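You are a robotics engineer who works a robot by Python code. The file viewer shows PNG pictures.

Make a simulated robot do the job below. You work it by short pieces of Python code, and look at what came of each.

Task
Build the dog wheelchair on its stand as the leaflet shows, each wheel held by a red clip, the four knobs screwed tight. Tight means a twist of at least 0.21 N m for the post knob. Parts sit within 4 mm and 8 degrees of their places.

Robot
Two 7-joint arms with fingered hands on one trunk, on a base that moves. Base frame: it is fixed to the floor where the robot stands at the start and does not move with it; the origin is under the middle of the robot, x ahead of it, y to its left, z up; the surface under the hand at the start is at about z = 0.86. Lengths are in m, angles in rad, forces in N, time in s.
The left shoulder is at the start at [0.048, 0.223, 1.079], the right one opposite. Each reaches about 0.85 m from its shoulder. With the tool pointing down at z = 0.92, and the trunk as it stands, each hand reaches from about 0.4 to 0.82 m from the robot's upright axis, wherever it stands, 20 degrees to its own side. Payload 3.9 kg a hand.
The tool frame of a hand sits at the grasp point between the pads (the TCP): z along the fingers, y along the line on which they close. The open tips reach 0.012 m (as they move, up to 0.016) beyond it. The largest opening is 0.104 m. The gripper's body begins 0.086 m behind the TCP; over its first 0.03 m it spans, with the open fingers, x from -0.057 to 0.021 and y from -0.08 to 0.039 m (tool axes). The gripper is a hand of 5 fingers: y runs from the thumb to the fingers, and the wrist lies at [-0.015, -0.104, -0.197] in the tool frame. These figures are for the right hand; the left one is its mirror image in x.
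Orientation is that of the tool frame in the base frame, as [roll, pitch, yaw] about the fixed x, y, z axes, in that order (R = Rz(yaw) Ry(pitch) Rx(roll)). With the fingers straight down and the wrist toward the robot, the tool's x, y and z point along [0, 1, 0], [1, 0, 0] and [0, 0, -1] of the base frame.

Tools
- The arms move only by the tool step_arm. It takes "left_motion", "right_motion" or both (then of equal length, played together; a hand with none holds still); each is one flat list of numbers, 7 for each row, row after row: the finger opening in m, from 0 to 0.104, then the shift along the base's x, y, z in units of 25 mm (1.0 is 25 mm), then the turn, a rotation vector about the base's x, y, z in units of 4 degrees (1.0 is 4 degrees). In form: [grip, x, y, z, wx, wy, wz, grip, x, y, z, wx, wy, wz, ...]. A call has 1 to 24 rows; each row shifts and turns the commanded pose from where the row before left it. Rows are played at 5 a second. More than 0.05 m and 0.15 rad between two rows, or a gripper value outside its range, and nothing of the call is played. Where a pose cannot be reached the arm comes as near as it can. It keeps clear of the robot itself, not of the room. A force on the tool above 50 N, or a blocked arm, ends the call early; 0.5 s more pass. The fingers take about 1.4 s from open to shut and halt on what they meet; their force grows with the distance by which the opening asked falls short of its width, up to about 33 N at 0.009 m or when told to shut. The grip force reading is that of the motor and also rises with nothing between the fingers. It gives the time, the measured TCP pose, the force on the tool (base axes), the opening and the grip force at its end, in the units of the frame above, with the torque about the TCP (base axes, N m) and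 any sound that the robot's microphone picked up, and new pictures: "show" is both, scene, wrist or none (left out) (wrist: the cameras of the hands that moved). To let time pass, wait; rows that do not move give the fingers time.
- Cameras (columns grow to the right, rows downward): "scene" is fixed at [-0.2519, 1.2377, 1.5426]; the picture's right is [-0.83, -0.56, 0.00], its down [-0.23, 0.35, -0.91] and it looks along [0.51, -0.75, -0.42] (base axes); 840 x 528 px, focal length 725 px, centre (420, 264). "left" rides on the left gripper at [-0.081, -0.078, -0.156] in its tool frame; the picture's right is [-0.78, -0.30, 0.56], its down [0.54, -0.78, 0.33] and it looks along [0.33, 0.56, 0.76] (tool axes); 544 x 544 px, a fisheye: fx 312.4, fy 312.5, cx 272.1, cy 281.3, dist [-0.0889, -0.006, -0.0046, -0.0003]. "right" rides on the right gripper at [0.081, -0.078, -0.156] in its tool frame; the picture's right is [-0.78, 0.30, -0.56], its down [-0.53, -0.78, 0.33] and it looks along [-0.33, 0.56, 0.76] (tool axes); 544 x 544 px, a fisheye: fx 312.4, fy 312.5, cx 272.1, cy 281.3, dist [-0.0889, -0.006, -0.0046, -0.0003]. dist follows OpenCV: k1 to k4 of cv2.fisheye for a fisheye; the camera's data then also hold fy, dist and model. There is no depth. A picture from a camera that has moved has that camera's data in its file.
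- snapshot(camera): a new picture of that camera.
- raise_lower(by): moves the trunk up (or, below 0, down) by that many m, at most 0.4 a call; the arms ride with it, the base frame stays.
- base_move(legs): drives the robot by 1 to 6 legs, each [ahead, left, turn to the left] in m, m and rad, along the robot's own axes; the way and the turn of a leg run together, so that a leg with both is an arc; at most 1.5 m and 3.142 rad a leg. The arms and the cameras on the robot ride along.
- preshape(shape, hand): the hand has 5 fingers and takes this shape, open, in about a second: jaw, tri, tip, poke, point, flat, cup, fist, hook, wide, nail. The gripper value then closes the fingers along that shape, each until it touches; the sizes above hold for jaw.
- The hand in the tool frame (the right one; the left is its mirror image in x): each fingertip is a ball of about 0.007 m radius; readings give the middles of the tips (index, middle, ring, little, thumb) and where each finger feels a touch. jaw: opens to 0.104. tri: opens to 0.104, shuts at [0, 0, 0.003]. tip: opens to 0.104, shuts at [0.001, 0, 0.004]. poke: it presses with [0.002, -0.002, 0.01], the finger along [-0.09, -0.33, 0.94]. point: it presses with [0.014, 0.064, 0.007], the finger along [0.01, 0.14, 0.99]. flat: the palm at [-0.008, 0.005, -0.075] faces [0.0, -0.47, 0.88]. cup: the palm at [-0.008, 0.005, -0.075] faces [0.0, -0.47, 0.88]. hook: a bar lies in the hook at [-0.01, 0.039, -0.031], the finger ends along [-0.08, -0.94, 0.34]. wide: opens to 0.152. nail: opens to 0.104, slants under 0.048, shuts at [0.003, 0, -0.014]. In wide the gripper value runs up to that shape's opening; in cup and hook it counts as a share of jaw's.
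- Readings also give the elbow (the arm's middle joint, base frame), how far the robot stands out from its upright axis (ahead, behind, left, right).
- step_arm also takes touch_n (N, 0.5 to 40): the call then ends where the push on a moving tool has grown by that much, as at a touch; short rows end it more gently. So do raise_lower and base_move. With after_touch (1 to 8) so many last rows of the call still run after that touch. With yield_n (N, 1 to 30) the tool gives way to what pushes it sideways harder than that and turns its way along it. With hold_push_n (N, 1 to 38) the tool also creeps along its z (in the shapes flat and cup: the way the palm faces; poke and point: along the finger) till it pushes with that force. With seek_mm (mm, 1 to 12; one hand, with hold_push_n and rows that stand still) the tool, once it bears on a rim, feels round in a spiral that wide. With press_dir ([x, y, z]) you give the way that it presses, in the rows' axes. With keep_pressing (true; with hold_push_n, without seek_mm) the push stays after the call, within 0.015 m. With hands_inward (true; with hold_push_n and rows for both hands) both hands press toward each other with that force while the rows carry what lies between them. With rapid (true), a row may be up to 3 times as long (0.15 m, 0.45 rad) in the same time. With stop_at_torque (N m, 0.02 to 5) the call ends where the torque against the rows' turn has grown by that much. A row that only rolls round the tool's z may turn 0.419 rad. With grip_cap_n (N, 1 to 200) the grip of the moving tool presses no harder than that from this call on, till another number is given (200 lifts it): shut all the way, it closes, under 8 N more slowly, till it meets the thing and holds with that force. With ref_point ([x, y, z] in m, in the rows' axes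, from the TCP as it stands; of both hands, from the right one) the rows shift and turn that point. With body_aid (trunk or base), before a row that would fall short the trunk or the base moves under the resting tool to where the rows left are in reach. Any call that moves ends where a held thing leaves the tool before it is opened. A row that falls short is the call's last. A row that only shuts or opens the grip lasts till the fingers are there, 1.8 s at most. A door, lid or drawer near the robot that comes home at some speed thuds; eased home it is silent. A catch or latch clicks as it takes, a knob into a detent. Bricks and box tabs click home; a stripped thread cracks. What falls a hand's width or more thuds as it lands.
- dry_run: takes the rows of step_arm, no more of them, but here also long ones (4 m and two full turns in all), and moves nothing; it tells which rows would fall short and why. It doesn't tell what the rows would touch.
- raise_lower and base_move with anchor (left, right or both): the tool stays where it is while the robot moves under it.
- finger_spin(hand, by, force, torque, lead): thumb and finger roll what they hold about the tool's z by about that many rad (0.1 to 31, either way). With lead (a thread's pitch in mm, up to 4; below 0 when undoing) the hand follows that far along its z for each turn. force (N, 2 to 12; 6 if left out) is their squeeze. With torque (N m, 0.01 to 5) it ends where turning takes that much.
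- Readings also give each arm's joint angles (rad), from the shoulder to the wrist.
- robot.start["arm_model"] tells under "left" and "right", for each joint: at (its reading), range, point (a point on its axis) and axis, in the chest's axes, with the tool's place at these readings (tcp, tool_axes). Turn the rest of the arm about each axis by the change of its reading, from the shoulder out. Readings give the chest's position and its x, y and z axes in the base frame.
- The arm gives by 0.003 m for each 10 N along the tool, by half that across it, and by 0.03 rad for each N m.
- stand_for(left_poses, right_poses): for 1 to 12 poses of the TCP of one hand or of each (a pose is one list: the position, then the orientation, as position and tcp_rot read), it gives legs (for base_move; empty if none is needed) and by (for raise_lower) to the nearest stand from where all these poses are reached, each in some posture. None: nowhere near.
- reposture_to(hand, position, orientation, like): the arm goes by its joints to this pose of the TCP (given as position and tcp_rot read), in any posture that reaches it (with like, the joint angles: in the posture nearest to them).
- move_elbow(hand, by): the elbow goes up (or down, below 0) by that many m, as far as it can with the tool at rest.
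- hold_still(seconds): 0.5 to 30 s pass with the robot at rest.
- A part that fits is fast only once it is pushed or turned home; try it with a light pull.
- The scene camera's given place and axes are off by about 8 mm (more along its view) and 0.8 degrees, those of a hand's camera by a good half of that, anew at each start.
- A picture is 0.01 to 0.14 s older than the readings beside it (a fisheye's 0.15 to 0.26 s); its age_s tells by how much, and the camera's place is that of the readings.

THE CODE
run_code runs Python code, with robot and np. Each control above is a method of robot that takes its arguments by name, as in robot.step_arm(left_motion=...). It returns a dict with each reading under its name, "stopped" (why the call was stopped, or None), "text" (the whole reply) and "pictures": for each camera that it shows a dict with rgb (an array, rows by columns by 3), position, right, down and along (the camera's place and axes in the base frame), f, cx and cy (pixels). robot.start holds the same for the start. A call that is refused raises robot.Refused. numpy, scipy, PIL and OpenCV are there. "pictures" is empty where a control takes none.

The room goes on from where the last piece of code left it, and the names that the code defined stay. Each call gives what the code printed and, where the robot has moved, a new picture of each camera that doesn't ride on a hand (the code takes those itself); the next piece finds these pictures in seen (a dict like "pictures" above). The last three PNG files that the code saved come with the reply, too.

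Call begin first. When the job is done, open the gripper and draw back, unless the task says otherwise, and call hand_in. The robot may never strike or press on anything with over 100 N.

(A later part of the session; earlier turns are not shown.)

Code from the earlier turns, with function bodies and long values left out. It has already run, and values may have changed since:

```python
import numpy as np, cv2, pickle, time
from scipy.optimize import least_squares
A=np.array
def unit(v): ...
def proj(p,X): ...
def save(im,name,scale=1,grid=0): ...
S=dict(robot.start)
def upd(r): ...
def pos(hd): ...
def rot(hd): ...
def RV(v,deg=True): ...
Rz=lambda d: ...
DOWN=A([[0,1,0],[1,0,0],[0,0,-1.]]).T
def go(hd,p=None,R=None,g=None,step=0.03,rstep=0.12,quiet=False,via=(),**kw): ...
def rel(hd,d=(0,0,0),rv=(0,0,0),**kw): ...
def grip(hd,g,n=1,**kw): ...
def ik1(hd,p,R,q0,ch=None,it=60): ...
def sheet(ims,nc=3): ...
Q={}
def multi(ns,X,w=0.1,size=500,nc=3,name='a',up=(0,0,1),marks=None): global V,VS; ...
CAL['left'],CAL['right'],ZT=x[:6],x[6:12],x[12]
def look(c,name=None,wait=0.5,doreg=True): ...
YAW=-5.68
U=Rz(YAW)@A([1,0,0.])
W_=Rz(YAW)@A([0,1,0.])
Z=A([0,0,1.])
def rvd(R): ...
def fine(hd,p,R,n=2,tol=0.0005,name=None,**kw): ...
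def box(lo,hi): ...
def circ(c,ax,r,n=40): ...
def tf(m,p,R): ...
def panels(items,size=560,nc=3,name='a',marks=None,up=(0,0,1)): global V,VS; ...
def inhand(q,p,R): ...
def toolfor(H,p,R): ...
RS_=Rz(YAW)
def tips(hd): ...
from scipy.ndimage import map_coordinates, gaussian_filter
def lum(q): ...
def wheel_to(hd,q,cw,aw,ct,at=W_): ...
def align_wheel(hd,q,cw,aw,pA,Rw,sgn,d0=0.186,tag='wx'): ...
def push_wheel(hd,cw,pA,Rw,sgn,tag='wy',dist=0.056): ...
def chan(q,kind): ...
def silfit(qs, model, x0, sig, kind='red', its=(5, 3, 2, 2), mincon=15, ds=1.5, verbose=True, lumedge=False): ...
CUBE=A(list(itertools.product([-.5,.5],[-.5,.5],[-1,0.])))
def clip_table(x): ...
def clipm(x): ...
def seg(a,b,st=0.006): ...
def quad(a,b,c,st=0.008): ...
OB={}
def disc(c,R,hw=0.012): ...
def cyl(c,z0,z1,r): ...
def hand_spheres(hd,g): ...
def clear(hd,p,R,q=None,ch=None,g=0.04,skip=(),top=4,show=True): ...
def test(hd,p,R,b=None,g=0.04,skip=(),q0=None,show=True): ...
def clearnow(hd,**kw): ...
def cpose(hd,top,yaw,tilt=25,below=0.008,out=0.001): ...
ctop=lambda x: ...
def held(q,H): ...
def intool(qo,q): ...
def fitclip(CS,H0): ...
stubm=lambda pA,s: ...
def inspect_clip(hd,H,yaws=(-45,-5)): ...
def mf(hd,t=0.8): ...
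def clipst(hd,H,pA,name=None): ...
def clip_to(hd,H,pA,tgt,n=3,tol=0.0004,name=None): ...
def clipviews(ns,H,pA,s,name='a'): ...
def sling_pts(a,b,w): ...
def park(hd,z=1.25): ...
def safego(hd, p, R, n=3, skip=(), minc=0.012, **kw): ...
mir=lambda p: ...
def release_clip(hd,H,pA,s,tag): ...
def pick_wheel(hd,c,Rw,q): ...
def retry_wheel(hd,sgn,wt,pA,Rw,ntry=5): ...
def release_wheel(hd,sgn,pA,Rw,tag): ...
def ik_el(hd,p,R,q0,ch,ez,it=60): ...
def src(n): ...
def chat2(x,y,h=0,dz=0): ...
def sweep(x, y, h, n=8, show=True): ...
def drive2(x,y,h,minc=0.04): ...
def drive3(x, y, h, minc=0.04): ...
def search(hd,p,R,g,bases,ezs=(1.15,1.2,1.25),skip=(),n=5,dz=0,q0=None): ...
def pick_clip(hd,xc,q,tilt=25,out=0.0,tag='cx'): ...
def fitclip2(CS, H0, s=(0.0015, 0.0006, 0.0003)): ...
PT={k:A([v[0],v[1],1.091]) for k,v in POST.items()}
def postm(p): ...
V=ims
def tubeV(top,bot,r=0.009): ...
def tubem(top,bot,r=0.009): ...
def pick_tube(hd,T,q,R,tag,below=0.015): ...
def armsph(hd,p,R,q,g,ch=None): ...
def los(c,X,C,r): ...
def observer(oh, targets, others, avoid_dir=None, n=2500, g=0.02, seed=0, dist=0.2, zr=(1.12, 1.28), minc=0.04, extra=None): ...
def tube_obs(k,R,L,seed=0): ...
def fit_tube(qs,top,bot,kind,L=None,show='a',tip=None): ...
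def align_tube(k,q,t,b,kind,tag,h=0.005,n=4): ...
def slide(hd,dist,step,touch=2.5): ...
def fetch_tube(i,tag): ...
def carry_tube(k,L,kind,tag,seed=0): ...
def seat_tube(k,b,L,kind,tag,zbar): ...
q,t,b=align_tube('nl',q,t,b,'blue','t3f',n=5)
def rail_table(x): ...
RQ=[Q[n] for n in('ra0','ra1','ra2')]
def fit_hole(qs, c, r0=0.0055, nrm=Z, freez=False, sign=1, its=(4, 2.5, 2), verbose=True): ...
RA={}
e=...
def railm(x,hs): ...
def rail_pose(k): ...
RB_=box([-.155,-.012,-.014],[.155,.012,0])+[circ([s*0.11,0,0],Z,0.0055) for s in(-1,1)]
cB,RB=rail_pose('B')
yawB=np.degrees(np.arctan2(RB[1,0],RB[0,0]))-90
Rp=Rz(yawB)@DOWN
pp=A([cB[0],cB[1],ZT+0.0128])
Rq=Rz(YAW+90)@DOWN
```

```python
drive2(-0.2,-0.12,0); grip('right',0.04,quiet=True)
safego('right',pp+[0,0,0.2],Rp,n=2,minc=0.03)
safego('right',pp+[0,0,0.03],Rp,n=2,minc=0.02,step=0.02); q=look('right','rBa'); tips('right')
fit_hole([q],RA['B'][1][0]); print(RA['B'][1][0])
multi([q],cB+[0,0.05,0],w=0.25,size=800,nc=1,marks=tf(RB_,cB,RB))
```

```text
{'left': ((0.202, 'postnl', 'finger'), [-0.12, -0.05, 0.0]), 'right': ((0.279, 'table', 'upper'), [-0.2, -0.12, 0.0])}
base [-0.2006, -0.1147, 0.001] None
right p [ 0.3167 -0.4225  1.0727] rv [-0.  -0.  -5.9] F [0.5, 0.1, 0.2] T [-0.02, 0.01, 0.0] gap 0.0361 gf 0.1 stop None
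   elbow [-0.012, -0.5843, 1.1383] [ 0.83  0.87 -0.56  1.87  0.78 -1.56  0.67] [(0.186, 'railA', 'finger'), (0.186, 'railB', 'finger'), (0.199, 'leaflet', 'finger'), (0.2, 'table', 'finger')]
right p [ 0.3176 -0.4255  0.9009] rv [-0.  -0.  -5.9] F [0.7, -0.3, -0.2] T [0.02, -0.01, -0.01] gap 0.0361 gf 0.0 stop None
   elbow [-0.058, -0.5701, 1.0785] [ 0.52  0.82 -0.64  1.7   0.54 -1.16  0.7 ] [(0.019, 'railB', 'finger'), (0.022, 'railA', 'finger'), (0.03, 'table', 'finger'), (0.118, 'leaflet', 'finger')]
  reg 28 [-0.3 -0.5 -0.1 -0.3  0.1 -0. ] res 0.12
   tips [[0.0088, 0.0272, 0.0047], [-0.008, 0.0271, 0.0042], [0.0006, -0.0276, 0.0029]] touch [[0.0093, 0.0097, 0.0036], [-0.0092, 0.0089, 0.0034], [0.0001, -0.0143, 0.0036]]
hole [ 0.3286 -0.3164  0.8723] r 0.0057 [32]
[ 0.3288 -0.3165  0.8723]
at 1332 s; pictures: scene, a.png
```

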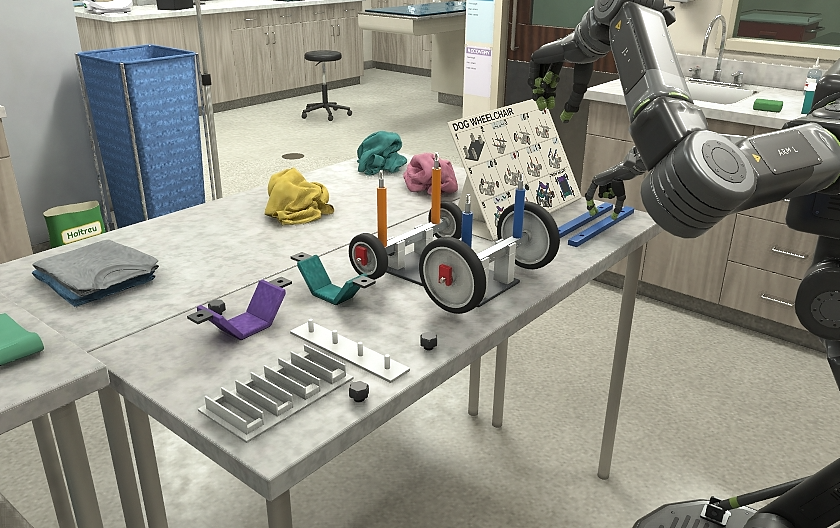

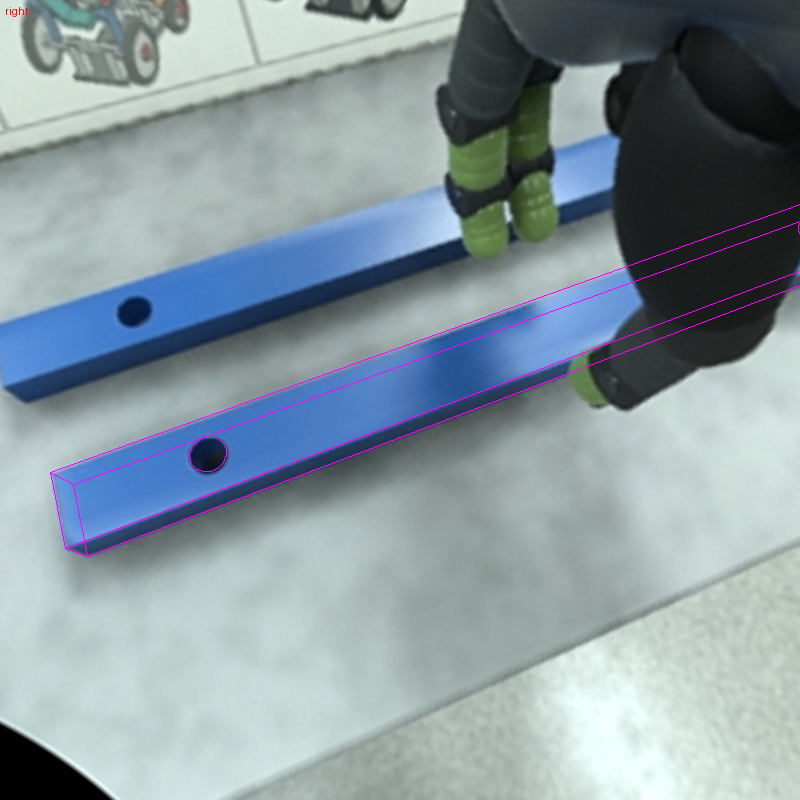

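```python
def pick_rail(c,R,q,tag):
    yaw=np.degrees(np.arctan2(R[1,0],R[0,0]))-90; Rp=Rz(yaw)@DOWN; pp=A([c[0],c[1],ZT+0.017])
    r=rel('right',pp-q['TP'],rvd(Rp@q['TR'].T),step=0.005,touch_n=2,quiet=True); assert not r['stopped']
    q=fine('right',pp,Rp,n=1,tol=0.001)
    r=rel('right',[0,0,-0.007],step=0.001,touch_n=2,quiet=True); print('touch',r['stopped'] is not None,pos('right')[2]-ZT)
    rel('right',[0,0,0.0012],quiet=True); q=look('right',tag+'b'); print('tcp height',q['TP'][2]-ZT)
    grip('right',0.0,n=3,grip_cap_n=14); tips('right')
    rel('right',[0,0,0.02],step=0.004,quiet=True); rel('right',[0,0,0.04],step=0.008); tips('right')
    q2=look('right',tag+'c'); H=inhand(q,c,R)
    multi([q2],held(q2,H)[0]+[0,0.05,0],w=0.25,size=800,nc=1,marks=tf(RB_,*held(q2,H)))
    return H
HB=pick_rail(cB,RB,q,'rB'); OB.pop('railB');
```

```text
reg: too few 4
  err mm [-1.5  0.9  0.6] deg [-0.01  0.03 -0.06]
  reg: too few 6
  err mm [ 1.5  0.7 -0.7] deg [ 0.    0.01 -0.08]
  > stopped in row 5 (right hand): the force on the tool changed by as much as was asked; the commanded pose now lies on the row's line, as far along as the tool got
touch True 0.015283796049723741
  reg: too few 4
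tcp height 0.015624680125083001
right p [ 0.3173 -0.4269  0.8752] rv [-0.1  0.  -5.9] F [0.3, -0.1, 1.0] T [-0.01, 0.02, -0.05] gap 0.0153 gf 14.2 stop None
   tips [[0.0095, 0.0152, 0.0047], [-0.0088, 0.0152, 0.0039], [0.0002, -0.0197, 0.0025]] touch [[0.0092, 0.0093, 0.0044], [-0.0087, 0.0105, 0.0039], [-0.0012, -0.0142, 0.0024]]
right p [ 0.3173 -0.4288  0.9343] rv [-0.  -0.1 -5.8] F [0.1, -0.5, -1.2] T [-0.01, -0.01, -0.04] gap 0.0156 gf 13.7 stop None
   tips [[0.0095, 0.0152, 0.0047], [-0.0088, 0.0152, 0.0039], [0.0011, -0.019, 0.0027]] touch [[0.0091, 0.0097, 0.0053], [-0.0098, 0.009, 0.0033], [0.0013, -0.0135, 0.0029]]
  reg 24 [ 0.1  0.2  0.   0.5 -0.1 -0.4] res 0.10
at 1344 s; pictures: scene, a.png
```

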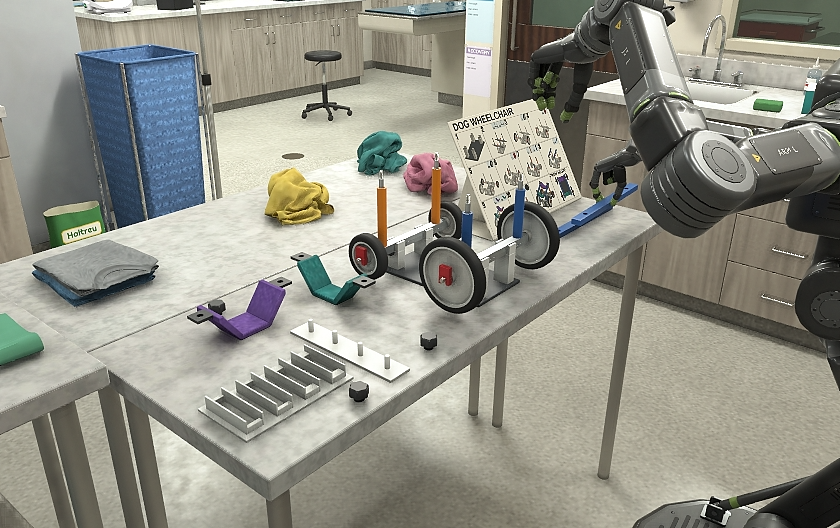

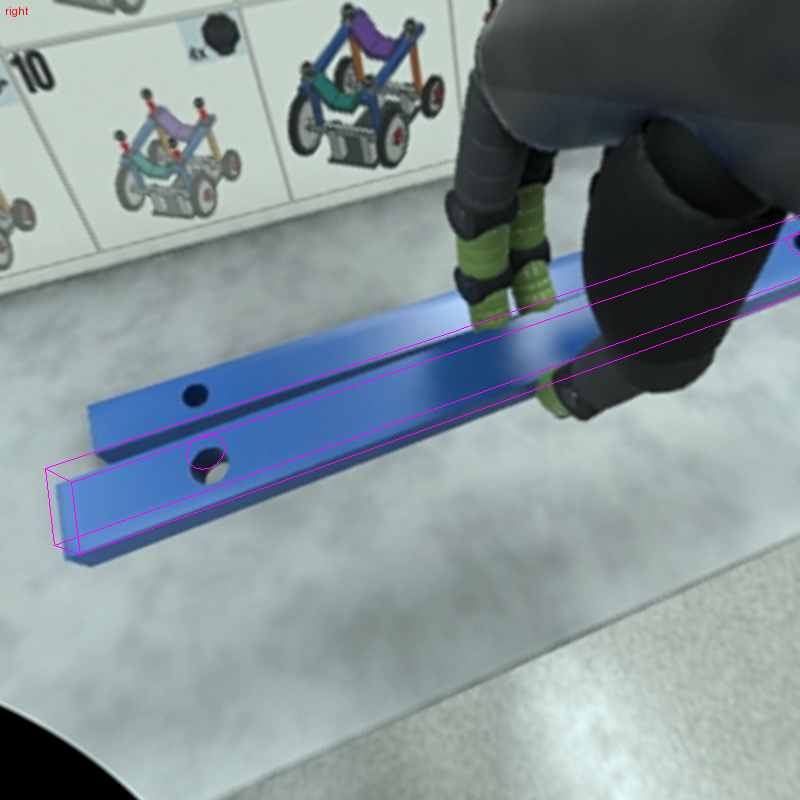

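```python
rel('right',[0,0,-0.052],step=0.006,touch_n=3,quiet=True)
r=rel('right',[0,0,-0.010],step=0.001,touch_n=2,quiet=True); print(pos('right')[2]-ZT,mf('right'))
grip('right',0.032,quiet=True); tips('right'); print(pos('right')[2]-ZT,mf('right'))
for i in range(7):
    rel('right',[0,0,-0.001],quiet=True); F=mf('right',0.6); print(round(pos('right')[2]-ZT,4),F.round(1),S['text'].count('right_touch'),S.get('right_touch') if 'right_touch' in S['text'] else '')
    if F[2]>2.5: break
q=look('right','rBd')
multi([q],pos('right'),w=0.09,size=800,nc=1,marks=tf(RB_,cB,RB))
```

```text
> stopped in row 11 (right hand): the force on the tool changed by as much as was asked; the commanded pose now lies on the row's line, as far along as the tool got
0.015983796049723664 [-0.1243  0.1384 -0.16  ]
   tips [[0.0088, 0.0244, 0.0039], [-0.0076, 0.0228, 0.0039], [0.0004, -0.0248, 0.0032]] touch [[0.0088, 0.0096, 0.0049], [-0.0084, 0.0106, 0.0036], [0.0001, -0.0143, 0.0024]]
0.016083796049723764 [ 0.016   0.1423 -0.03  ]
0.0157 [-0.3  0.3  0. ] 0 
0.0145 [ 0.2 -0.1  0.1] 1 [None, None, None, None, [0.0041, -0.0273, 0.0112]]
0.0145 [ 0.4 -0.2  0.8] 1 [None, None, None, None, [0.0043, -0.0271, 0.0112]]
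0.0143 [0.  0.4 3.3] 1 [None, [-0.0132, 0.0218, 0.0121], None, None, [0.0033, -0.0271, 0.0119]]
  reg: too few 5
at 1358 s; pictures: scene, a.png
```

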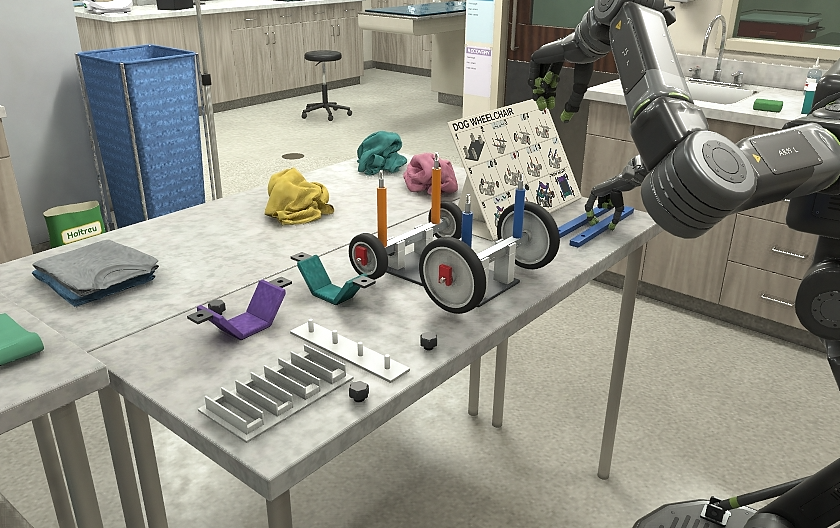

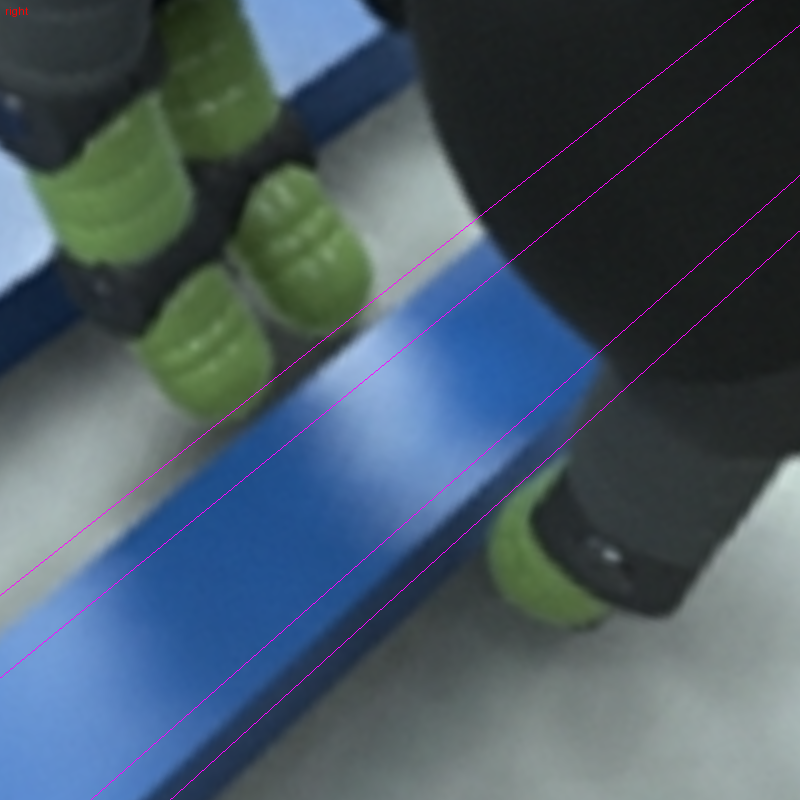

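```python
rel('right',[0,0,0.0007],quiet=True); print(pos('right')[2]-ZT,mf('right'))
grip('right',0.0,n=3,grip_cap_n=15); tips('right'); print(pos('right')[2]-ZT,mf('right')); q=look('right','rBb')
rel('right',[0,0,0.02],step=0.004,quiet=True); rel('right',[0,0,0.06],step=0.008); tips('right')
q2=look('right','rBc')
HB=(A([0,-0.002,-0.0005]),DOWN.T@Rz(90))
def fit_rail(CS,H0,holes=None,s=(.002,.002,.001)):
    x=silfit(CS,lambda x:(CUBE*[0.31+x[6],0.024+x[6],0.014])@(RV(x[3:6],False)@H0[1]).T+H0[0]+x[:3],np.zeros(7),list(s)+[.02,.04,.04,.0005],kind='blue',its=(6,3,2,2),ds=3)
    return H0[0]+x[:3],RV(x[3:6],False)@H0[1]
HB=fit_rail([intool(q2,q2)],HB); print(HB[0],rvd(HB[1]@(DOWN.T@Rz(90)).T))
c_,R_=held(q2,HB); panels([(q2,c_+s*0.11*R_[:,0],0.09) for s in(1,0,-1)],size=560,nc=3,marks=tf(RB_,c_,R_)); save(sheet(V,3),'b')
```

```text
0.01428379604972374 [0.463  0.4983 2.48  ]
right p [ 0.3164 -0.4269  0.8707] rv [-0.  -0.  -5.8] F [-0.7, -0.7, 2.2] T [-0.02, 0.03, -0.04] gap 0.0182 gf 15.2 stop None
   tips [[0.0088, 0.0152, 0.0045], [-0.0081, 0.016, 0.004], [0.0007, -0.0179, 0.0033]] touch [[0.0091, 0.0106, 0.0036], [-0.0082, 0.0111, 0.0043], [0.001, -0.0141, 0.0035]]
0.012283796049723739 [-0.9435 -0.3149  1.64  ]
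  reg: too few 4
right p [ 0.3171 -0.4273  0.9506] rv [-0.  -0.  -5.8] F [-0.2, 0.6, -2.3] T [-0.01, 0.01, -0.03] gap 0.0171 gf 15.1 stop None
   tips [[0.0093, 0.0154, 0.0041], [-0.0089, 0.0154, 0.0038], [0.0007, -0.0179, 0.0033]] touch [[0.0092, 0.011, 0.0037], [-0.0084, 0.0111, 0.0038], [-0.0001, -0.0126, 0.0033]]
  reg 41 [-0.2  0.8 -0.6 -0.   0.6 -0.3] res 0.09
silfit [ 0.0009  0.0008 -0.0003 -0.0021 -0.0065 -0.0033 -0.0005] n [140] med 0.09
[ 0.0009 -0.0012 -0.0008] [-0.1226 -0.3733 -0.1913]
at 1366 s; pictures: scene, a.png, b.png
```

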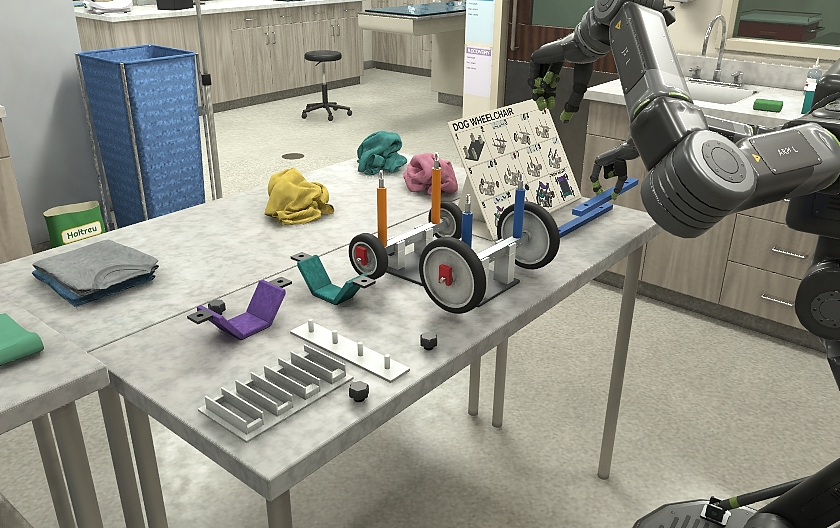

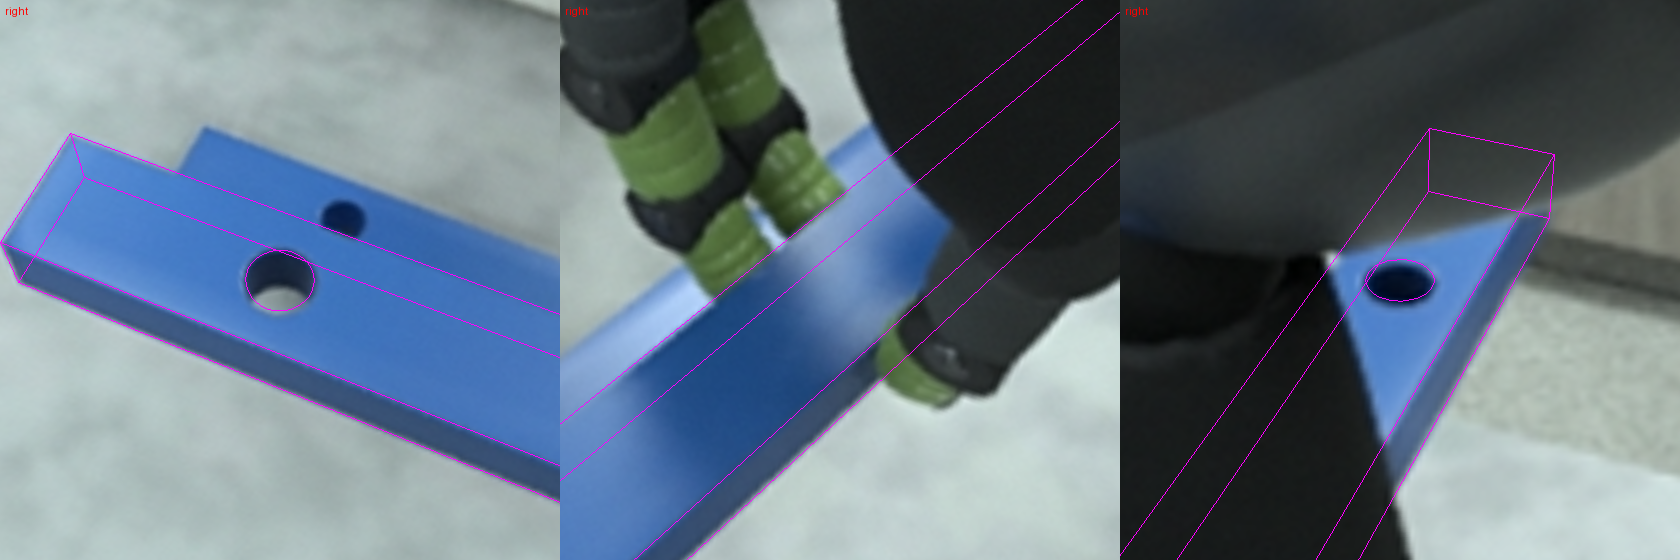

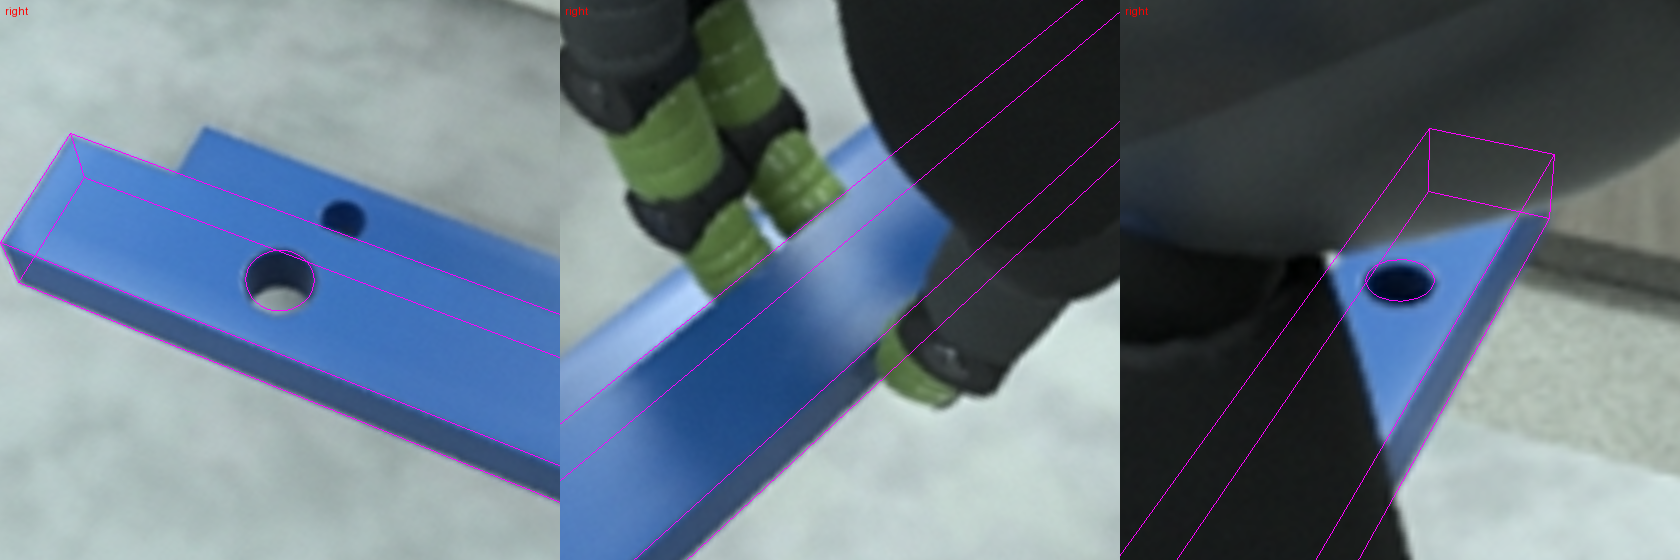

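```python
safego('right',A([0.30,-0.40,1.19]),Rz(0)@DOWN,n=2,minc=0.03,step=0.02)
safego('right',A([0.29,-0.33,1.20]),Rz(50)@DOWN,n=2,minc=0.03,step=0.02,rstep=0.08); tips('right')
drive2(0.0,0.15,0); tips('right')
def rail_target(a,b_,h):
    e=unit((PT[a]-PT[b_])*[1,1,0]); c=(PT[a]+PT[b_])/2+[0,0,0.014+h]; return c,np.stack([e,np.cross(Z,e),Z],1)
ct,Rct=rail_target('nl','fl',0.025); pt,Rt=toolfor(HB,ct,Rct); print(pt,rvd(Rt@DOWN.T),pos('left'))
go('left',[0.42,0.47,1.28],None,quiet=True)
safego('right',pt+[0,0,0.04],Rt,n=3,minc=0.03,step=0.02,rstep=0.08); tips('right')
safego('right',pt,Rt,n=1,minc=0.03,step=0.01)
oth=[armsph('right',pt+[0,0,dz],Rt,ik1('right',pt+[0,0,dz],Rt,S['right_joint angles'])[0],0.03) for dz in(0,-0.06)]
po,Ro=observer('left',[PT['fl'],PT['nl'],PT['fl']+[0,0,0.03]],oth,avoid_dir=U,extra=seg(ct-0.155*U,ct+0.155*U),zr=(1.08,1.2),minc=0.05,dist=0.24,n=5000)
```

```text
right p [ 0.3031 -0.4014  1.1896] rv [-0.2  0.1 -0.2] F [0.5, -0.1, -0.9] T [-0.01, 0.02, -0.02] gap 0.0167 gf 14.9 stop None
   elbow [0.0299, -0.571, 1.1893] [ 1.12  0.82 -0.54  1.86  0.94 -1.81  0.6 ] [(0.248, 'table', 'upper'), (0.295, 'leaflet', 'finger'), (0.31, 'railA', 'finger'), (0.344, 'wnr', 'finger')]
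right p [ 0.2909 -0.3291  1.2019] rv [-0.1  0.2 50.1] F [1.0, 0.3, -1.1] T [0.04, 0.01, -0.02] gap 0.017 gf 14.7 stop None
   elbow [0.0543, -0.5463, 1.1875] [ 1.16  0.7  -0.5   1.7   1.37 -1.73 -0.13] [(0.255, 'table', 'upper'), (0.289, 'wnr', 'finger'), (0.298, 'postnr', 'finger'), (0.302, 'leaflet', 'finger')]
   tips [[0.0093, 0.0154, 0.0041], [-0.0089, 0.0154, 0.0038], [0.0007, -0.0179, 0.0033]] touch [[0.0097, 0.0106, 0.0039], [-0.0088, 0.0111, 0.0037], [-0.0005, -0.0123, 0.0025]]
{'left': ((0.213, 'postnl', 'finger'), [-0.14, -0.04, 0.0]), 'right': ((0.129, 'postfr', 'finger'), [0.0, 0.15, 0.0])}
base [-0.0002, 0.1536, 0.018] None
   tips [[0.0093, 0.0154, 0.0041], [-0.0089, 0.0154, 0.0038], [0.0007, -0.0179, 0.0033]] touch [[0.009, 0.0112, 0.0041], [-0.0094, 0.0106, 0.0051], [-0.0007, -0.0137, 0.0036]]
[0.4954 0.1309 1.1308] [ 0.2129  0.3743 84.1925] [0.4131 0.4304 1.2781]
right p [0.4974 0.1321 1.173 ] rv [ 0.2  0.6 84.1] F [0.1, -0.6, -1.5] T [0.0, 0.04, 0.01] gap 0.0188 gf 15.1 stop None
   elbow [0.3233, -0.1405, 1.1924] [ 1.27  0.27 -0.7   1.4   1.41 -1.7  -0.49] [(0.072, 'postnr', 'upper'), (0.093, 'tnr', 'upper'), (0.108, 'wnr', 'upper'), (0.12, 'postfl', 'finger')]
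   tips [[0.0082, 0.0158, 0.0045], [-0.0089, 0.0155, 0.0037], [0.0001, -0.0177, 0.0026]] touch [[0.0075, 0.0112, 0.0027], [-0.0091, 0.0111, 0.0035], [-0.0002, -0.013, 0.0035]]
right p [0.494  0.1289 1.1312] rv [ 0.6  0.3 84.5] F [-0.4, -0.7, -0.7] T [0.01, 0.03, 0.0] gap 0.0189 gf 15.1 stop None
   elbow [0.3132, -0.1518, 1.1626] [ 1.17  0.3  -0.71  1.46  1.39 -1.64 -0.52] [(0.063, 'postnr', 'upper'), (0.08, 'tnr', 'upper'), (0.087, 'wnr', 'upper'), (0.097, 'postfl', 'finger')]
observer left [0.541 0.291 1.092] [-15.   6. -76.] cam-target [-0.05  0.24  0.15] score 0.71 412
at 1383 s; pictures: scene
```

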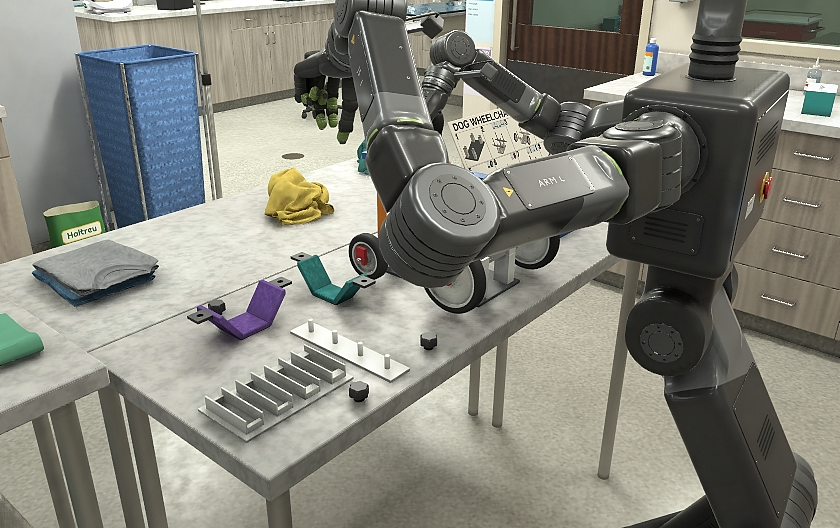

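```python
upd(robot.move_elbow(hand='right',by=0.06)); print(S['right_elbow'],S['stopped'])
grip('left',0.02,quiet=True)
safego('left',po+[0,0.03,0.08],Ro,n=2,minc=0.04); safego('left',po,Ro,n=1,minc=0.04,step=0.02)
def hole_edges(q,c,nrm,r,sr,mincon=10,kind=None):
    e1=unit(np.cross(nrm,[0.1,1,0])); e2=np.cross(nrm,e1); th=np.linspace(0,2*np.pi,28,endpoint=False); D=np.cos(th)[:,None]*e1+np.sin(th)[:,None]*e2
    u0=proj(q,c+r*D); tg=proj(q,c+r*(D+0.01*np.cross(nrm,D)))-u0; n=np.stack([tg[:,1],-tg[:,0]],1); n/=np.linalg.norm(n,axis=1)[:,None]; n*=np.sign(((u0-u0.mean(0))*n).sum(1))[:,None]
    s=np.arange(-sr-1,sr+1.01,0.1); xy=u0[:,None]+s[None,:,None]*n[:,None]
    pr=map_coordinates(chan(q,kind) if kind else q['rgb'].astype(float).mean(2),[xy[...,1],xy[...,0]],order=3,mode='nearest'); d=(pr[:,20:]-pr[:,:-20]); k=d.argmax(1); ok=(d[np.arange(len(k)),k]>mincon)&(k>0)&(k<d.shape[1]-1)&(np.hypot(u0[:,0]-272,u0[:,1]-281)<292)
    return D[ok],(u0+s[k+10][:,None]*n)[ok],n[ok]
def rail_state(hd,H,a,b_,tag,show='a'):
    oh='left' if hd=='right' else 'right'
    F=mf(hd,0.5); q=look(hd,tag,wait=0); qo=look(oh,tag+'o',wait=0)
    H=fit_rail([intool(q,q),intool(qo,q)],H,s=(.0015,.0015,.0015)); c,R=held(q,H)
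    hs=[fit_hole([q,qo],c+s*0.11*R[:,0],nrm=R[:,2],freez=True,its=(2.5,2),verbose=False) for s in(1,-1)]
    for s,k,h in zip((1,-1),(a,b_),hs): print('  ',k,'model hole-tip',(RS_.T@(c+s*0.11*R[:,0]-0.014*R[:,2]-PT[k])*1000).round(1),' seen hole-model',(RS_.T@(h-c-s*0.11*R[:,0])*1000).round(1))
    print('   tilt',rvd(RS_.T@R@Rz(180)).round(2),'F',F.round(1))
    ims=[]
    for k in(a,b_):
        multi([q,qo],PT[k]+[0,0,0.005],w=0.075,size=480,nc=2,marks=tf(RB_,c,R)+postm(PT[k])); ims+=V
    save(sheet(ims,4),show); return q,H
q,HB=rail_state('right',HB,'nl','fl','rBe')
```

```text
[0.312, -0.1975, 1.2284] None
left p [0.5402 0.3218 1.1729] rv [-15.2   6.  -76. ] F [-0.3, -0.8, 0.4] T [0.01, 0.0, 0.0] gap 0.0197 gf 0.0 stop None
   elbow [0.2929, 0.5227, 1.2525] [ 1.44  0.51 -0.96  0.97  1.87 -1.67 -0.74] [(0.196, 'postfl', 'finger'), (0.206, 'tfl', 'finger'), (0.22, 'wnl', 'finger'), (0.228, 'postnl', 'finger')]
left p [0.543  0.2909 1.0936] rv [-15.2   6.2 -76.1] F [0.7, 0.2, -0.5] T [0.04, -0.01, 0.01] gap 0.0197 gf 0.1 stop None
   elbow [0.2939, 0.5138, 1.2068] [ 1.3   0.48 -0.96  1.02  1.81 -1.54 -0.78] [(0.143, 'postfl', 'finger'), (0.149, 'tfl', 'finger'), (0.152, 'wnl', 'finger'), (0.157, 'wfl', 'finger')]
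  reg 133 [ 0.3  0.5 -1.1  0.9 -1.6  0.4] res 0.12
  reg 186 [-0.7  0.6  0.8  0.1 -1.5  0.2] res 0.12
silfit [ 0.0006  0.0004  0.0001  0.0143  0.0019  0.0098 -0.0004] n [195, 103] med 0.10
   nl model hole-tip [-2.  -2.3 24.8]  seen hole-model [-0.  -0.2 -0. ]
   fl model hole-tip [-1.7 -3.3 23.7]  seen hole-model [-0.3 -0.4  0.1]
   tilt [-0.36  0.31 -0.2 ] F [-0.1  0.  -0.9]
at 1392 s; pictures: scene, a.png
```

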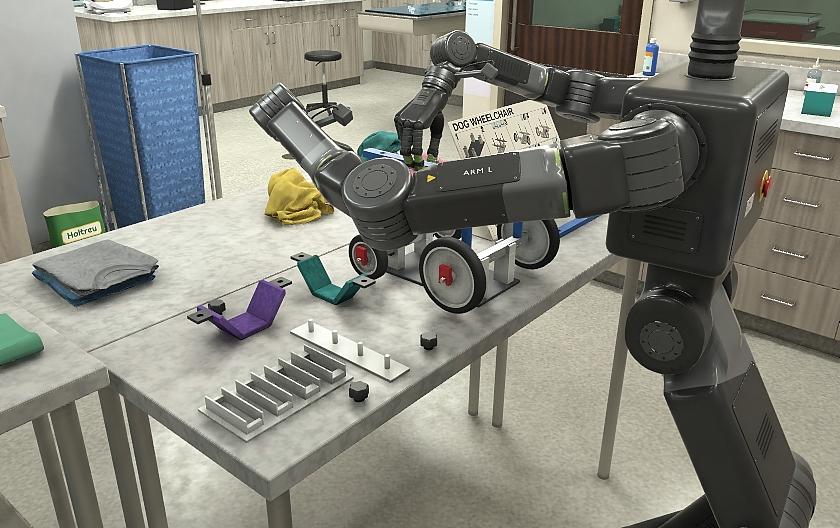

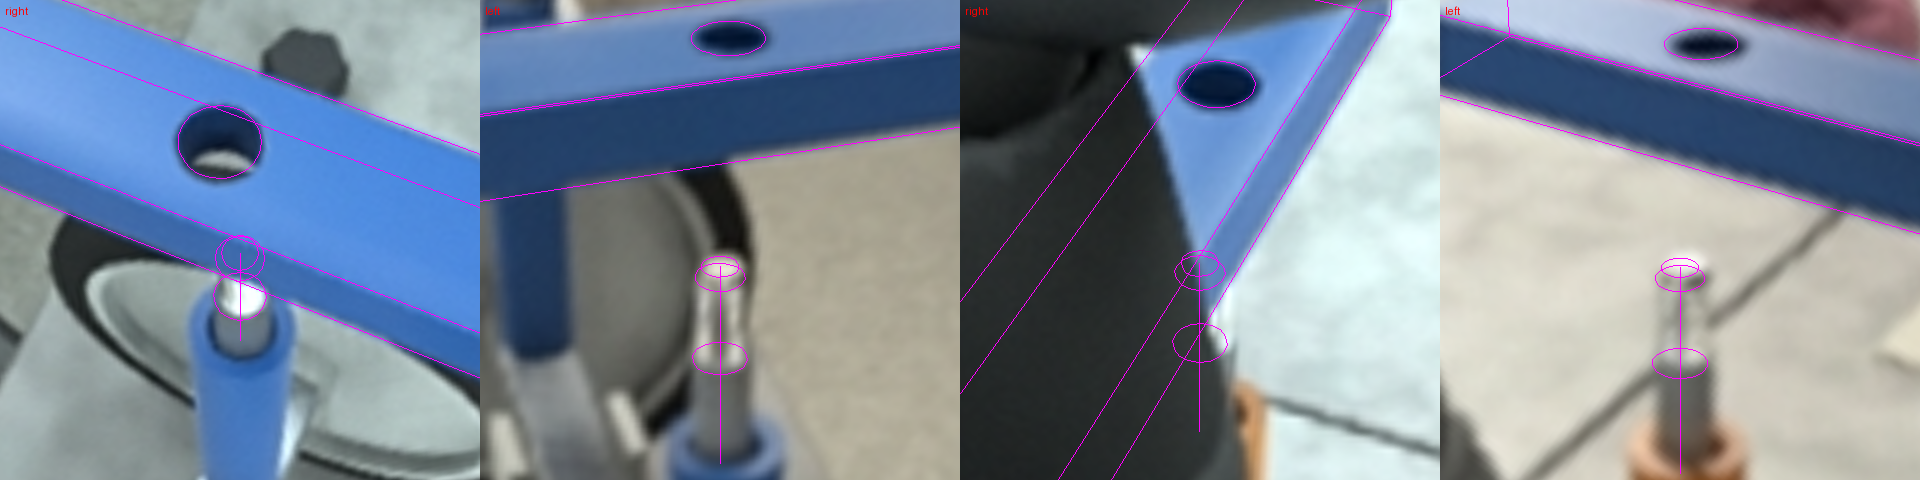

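```python
V=V  # last sheet
PT['fl']=PT['fl']-0.0011*W_-0.0002*U; PT['fr']=PT['fr']-0.0011*W_; PT['nl']=PT['nl']-0.0002*W_
def align_rail(hd,q,H,a,b_,tag,h=0.004,n=4):
    for i in range(n):
        ct,Rct=rail_target(a,b_,h); pt,Rt=toolfor(H,ct,Rct); d=pt-q['TP']; rv=rvd(Rt@q['TR'].T)
        r=rel(hd,d,rv,step=0.004,touch_n=1.5,quiet=True); assert not r['stopped']
        q,H=rail_state(hd,H,a,b_,tag); c,R=held(q,H)
        e=[c+s*0.11*R[:,0]-0.014*R[:,2]-PT[k] for s,k in((1,a),(-1,b_))]
        if max(np.hypot(*x[:2]) for x in e)<0.0009 and abs(e[0][2]-e[1][2])<0.002: return q,H,True
    return q,H,False
q,HB,ok=align_rail('right',q,HB,'nl','fl','rBf'); print(ok)
```

```text
reg 154 [-0.8  0.4 -1.4  0.7 -0.6  2. ] res 0.11
  reg 173 [-0.5  0.6  0.8  0.2 -0.8  0.4] res 0.13
silfit [-0.0011 -0.0004 -0.0004 -0.0263  0.0114 -0.0317 -0.0004] n [187, 113] med 0.10
   nl model hole-tip [ 1.  -0.5  4.3]  seen hole-model [-0.3  0.2 -0.4]
   fl model hole-tip [1.4 6.3 2.1]  seen hole-model [-0.6 -0.  -0.1]
   tilt [1.46 0.62 1.6 ] F [-0.5 -0.1 -1.5]
  reg 150 [ 0.5 -0.2 -1.8  0.5 -1.4  0.4] res 0.13
  reg 186 [-0.6  0.7  0.7  0.6 -1.9  0.4] res 0.14
silfit [ 0.0005 -0.      0.     -0.0062 -0.0029  0.0218 -0.0004] n [192, 102] med 0.10
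   nl model hole-tip [-1.   1.9  3.3]  seen hole-model [-0.2  0.2 -0.3]
   fl model hole-tip [-0.6 -2.8  4.2]  seen hole-model [-0.6  0.1 -0.3]
   tilt [ 0.1  -0.21 -1.41] F [ 0.4 -0.2 -1.2]
  reg 157 [ 0.8 -0.1 -1.3  0.8 -1.2  1.3] res 0.10
  reg 183 [-0.6  0.6  0.8  0.2 -0.9  0.2] res 0.12
silfit [-0.0001 -0.0001 -0.0001 -0.0022  0.0011 -0.0002 -0.0004] n [191, 103] med 0.10
   nl model hole-tip [-0.7  0.1  4.1]  seen hole-model [-0.3  0.2 -0.4]
   fl model hole-tip [-0.2 -0.7  4.7]  seen hole-model [-0.7  0.2 -0.3]
   tilt [ 0.2  -0.13 -0.38] F [ 0.   0.3 -1. ]
True
at 1397 s; pictures: scene, a.png
```

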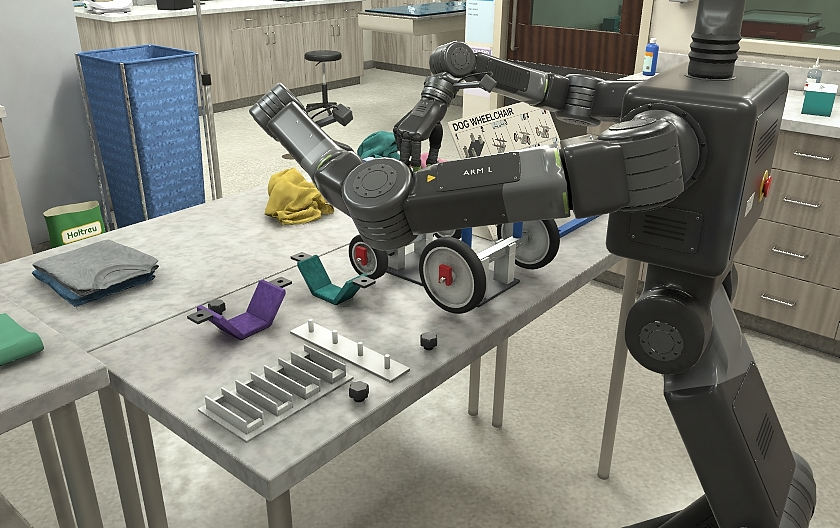

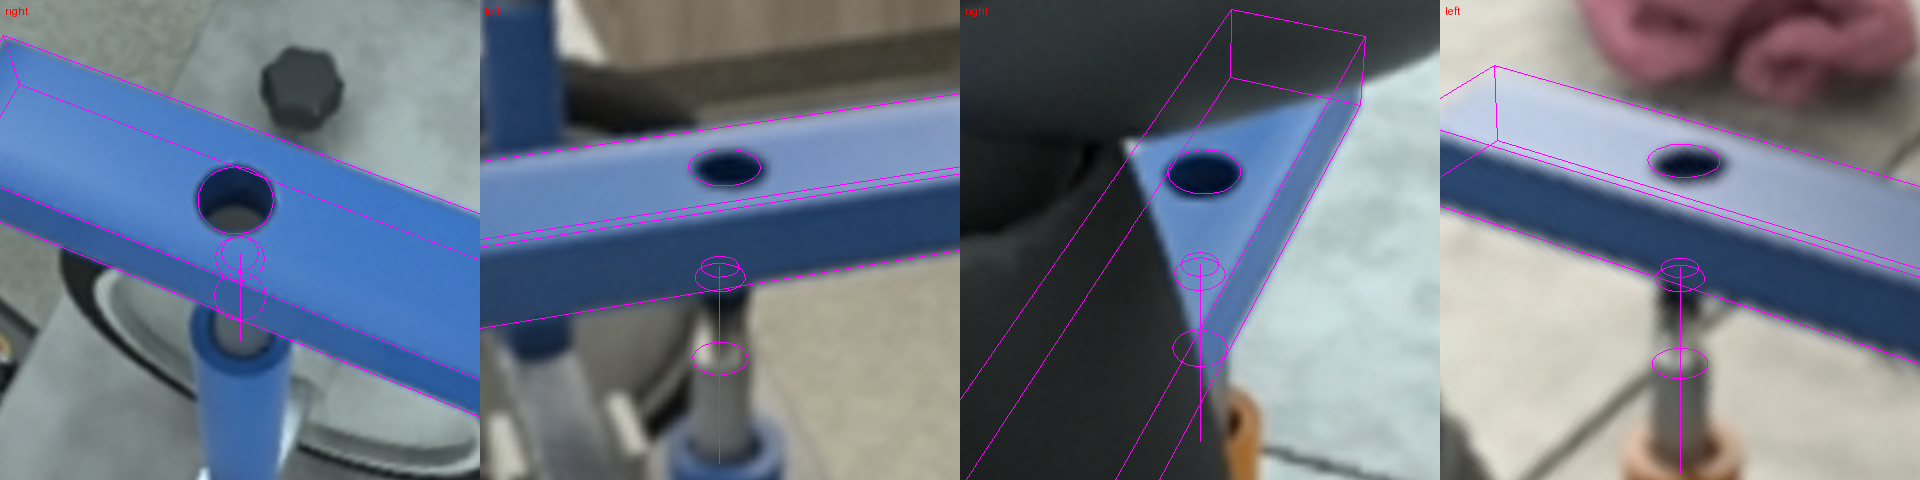

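```python
r=rel('right',0.0006*U+[0,0,-0.011],step=0.0015,touch_n=1.5,quiet=True); print(r['stopped'])
q,HB=rail_state('right',HB,'nl','fl','rBg'); tips('right')
```

```text
None
  reg 140 [-0.1  0.8 -1.   1.1 -0.9  1.3] res 0.09
  reg 185 [-0.7  0.6  0.7 -0.1 -1.4  0.2] res 0.14
silfit [ 0.0002  0.0001  0.0002  0.0003 -0.0011  0.0004 -0.0004] n [189, 124] med 0.10
   nl model hole-tip [ 1.2 -0.7 -7.4]  seen hole-model [-0.2  0.2 -0.4]
   fl model hole-tip [ 1.7 -1.5 -6.8]  seen hole-model [-0.6  0.1 -0.2]
   tilt [ 0.17 -0.14 -0.39] F [ 0.1 -0.4 -1.4]
   tips [[0.0096, 0.0161, 0.0043], [-0.0082, 0.0163, 0.0043], [-0.0005, -0.0181, 0.0028]] touch [[0.0085, 0.0111, 0.0035], [-0.0095, 0.0111, 0.0042], [-0.0005, -0.0123, 0.003]]
at 1399 s; pictures: scene, a.png
```

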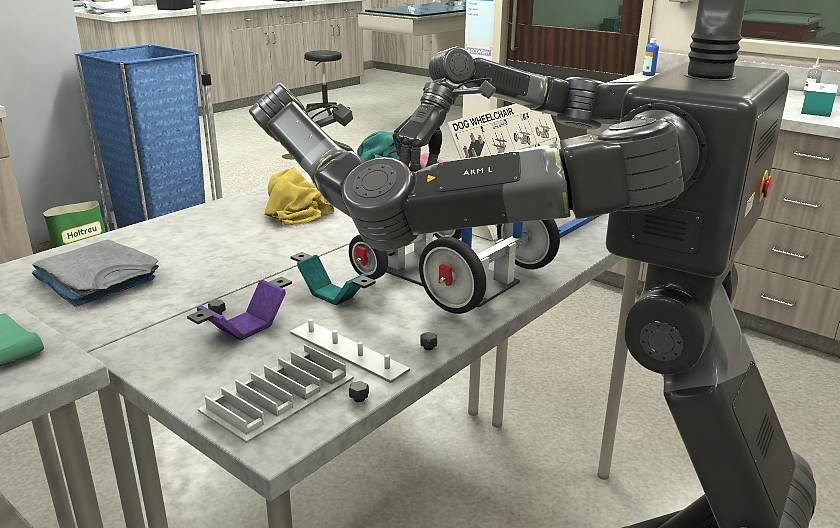

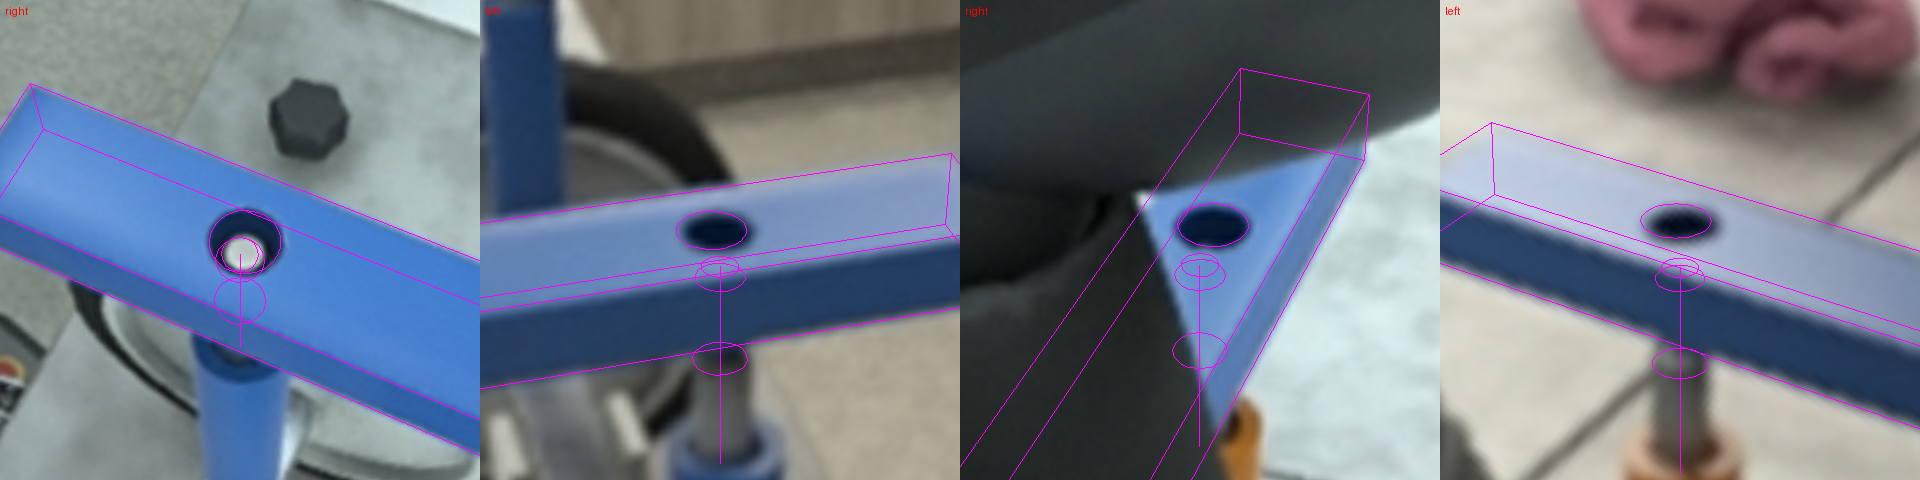

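```python
r=rel('right',-0.001*U+0.0008*W_+[0,0,-0.006],step=0.0015,touch_n=2,quiet=True); print(r['stopped'])
r=rel('right',[0,0,-0.024],step=0.0015,touch_n=2,quiet=True); print(r['stopped'])
q,HB=rail_state('right',HB,'nl','fl','rBh'); tips('right')
```

```text
None
  > stopped in row 17 (right hand): the force on the tool changed by as much as was asked; the commanded pose now lies on the row's line, as far along as the tool got
stopped in row 17 (right hand): the force on the tool changed by as much as was asked; the commanded pose now lies on the row's line, as far along as the tool got
  reg 97 [ 0.1  0.4 -1.4  0.4 -0.7  1.6] res 0.12
  reg 145 [-0.5  0.2  0.4  1.5 -1.5  0.6] res 0.12
silfit [-0.0002 -0.0004 -0.0002 -0.0399  0.0011 -0.0014 -0.0002] n [182, 143] med 0.10
   nl model hole-tip [ -0.    1.7 -34.8]  seen hole-model [-0.3  0.6 -0.5]
   fl model hole-tip [  0.5   1.1 -34.3]  seen hole-model [-1.1  0.5 -0.7]
   tilt [ 2.43 -0.1  -0.31] F [ 0.1 -0.8  0. ]
   tips [[0.0088, 0.0157, 0.0037], [-0.0082, 0.0163, 0.0043], [-0.0005, -0.0181, 0.0028]] touch [[0.0093, 0.0106, 0.0042], [-0.0092, 0.0112, 0.0047], [-0.0007, -0.0128, 0.0032]]
at 1405 s; pictures: scene, a.png
```

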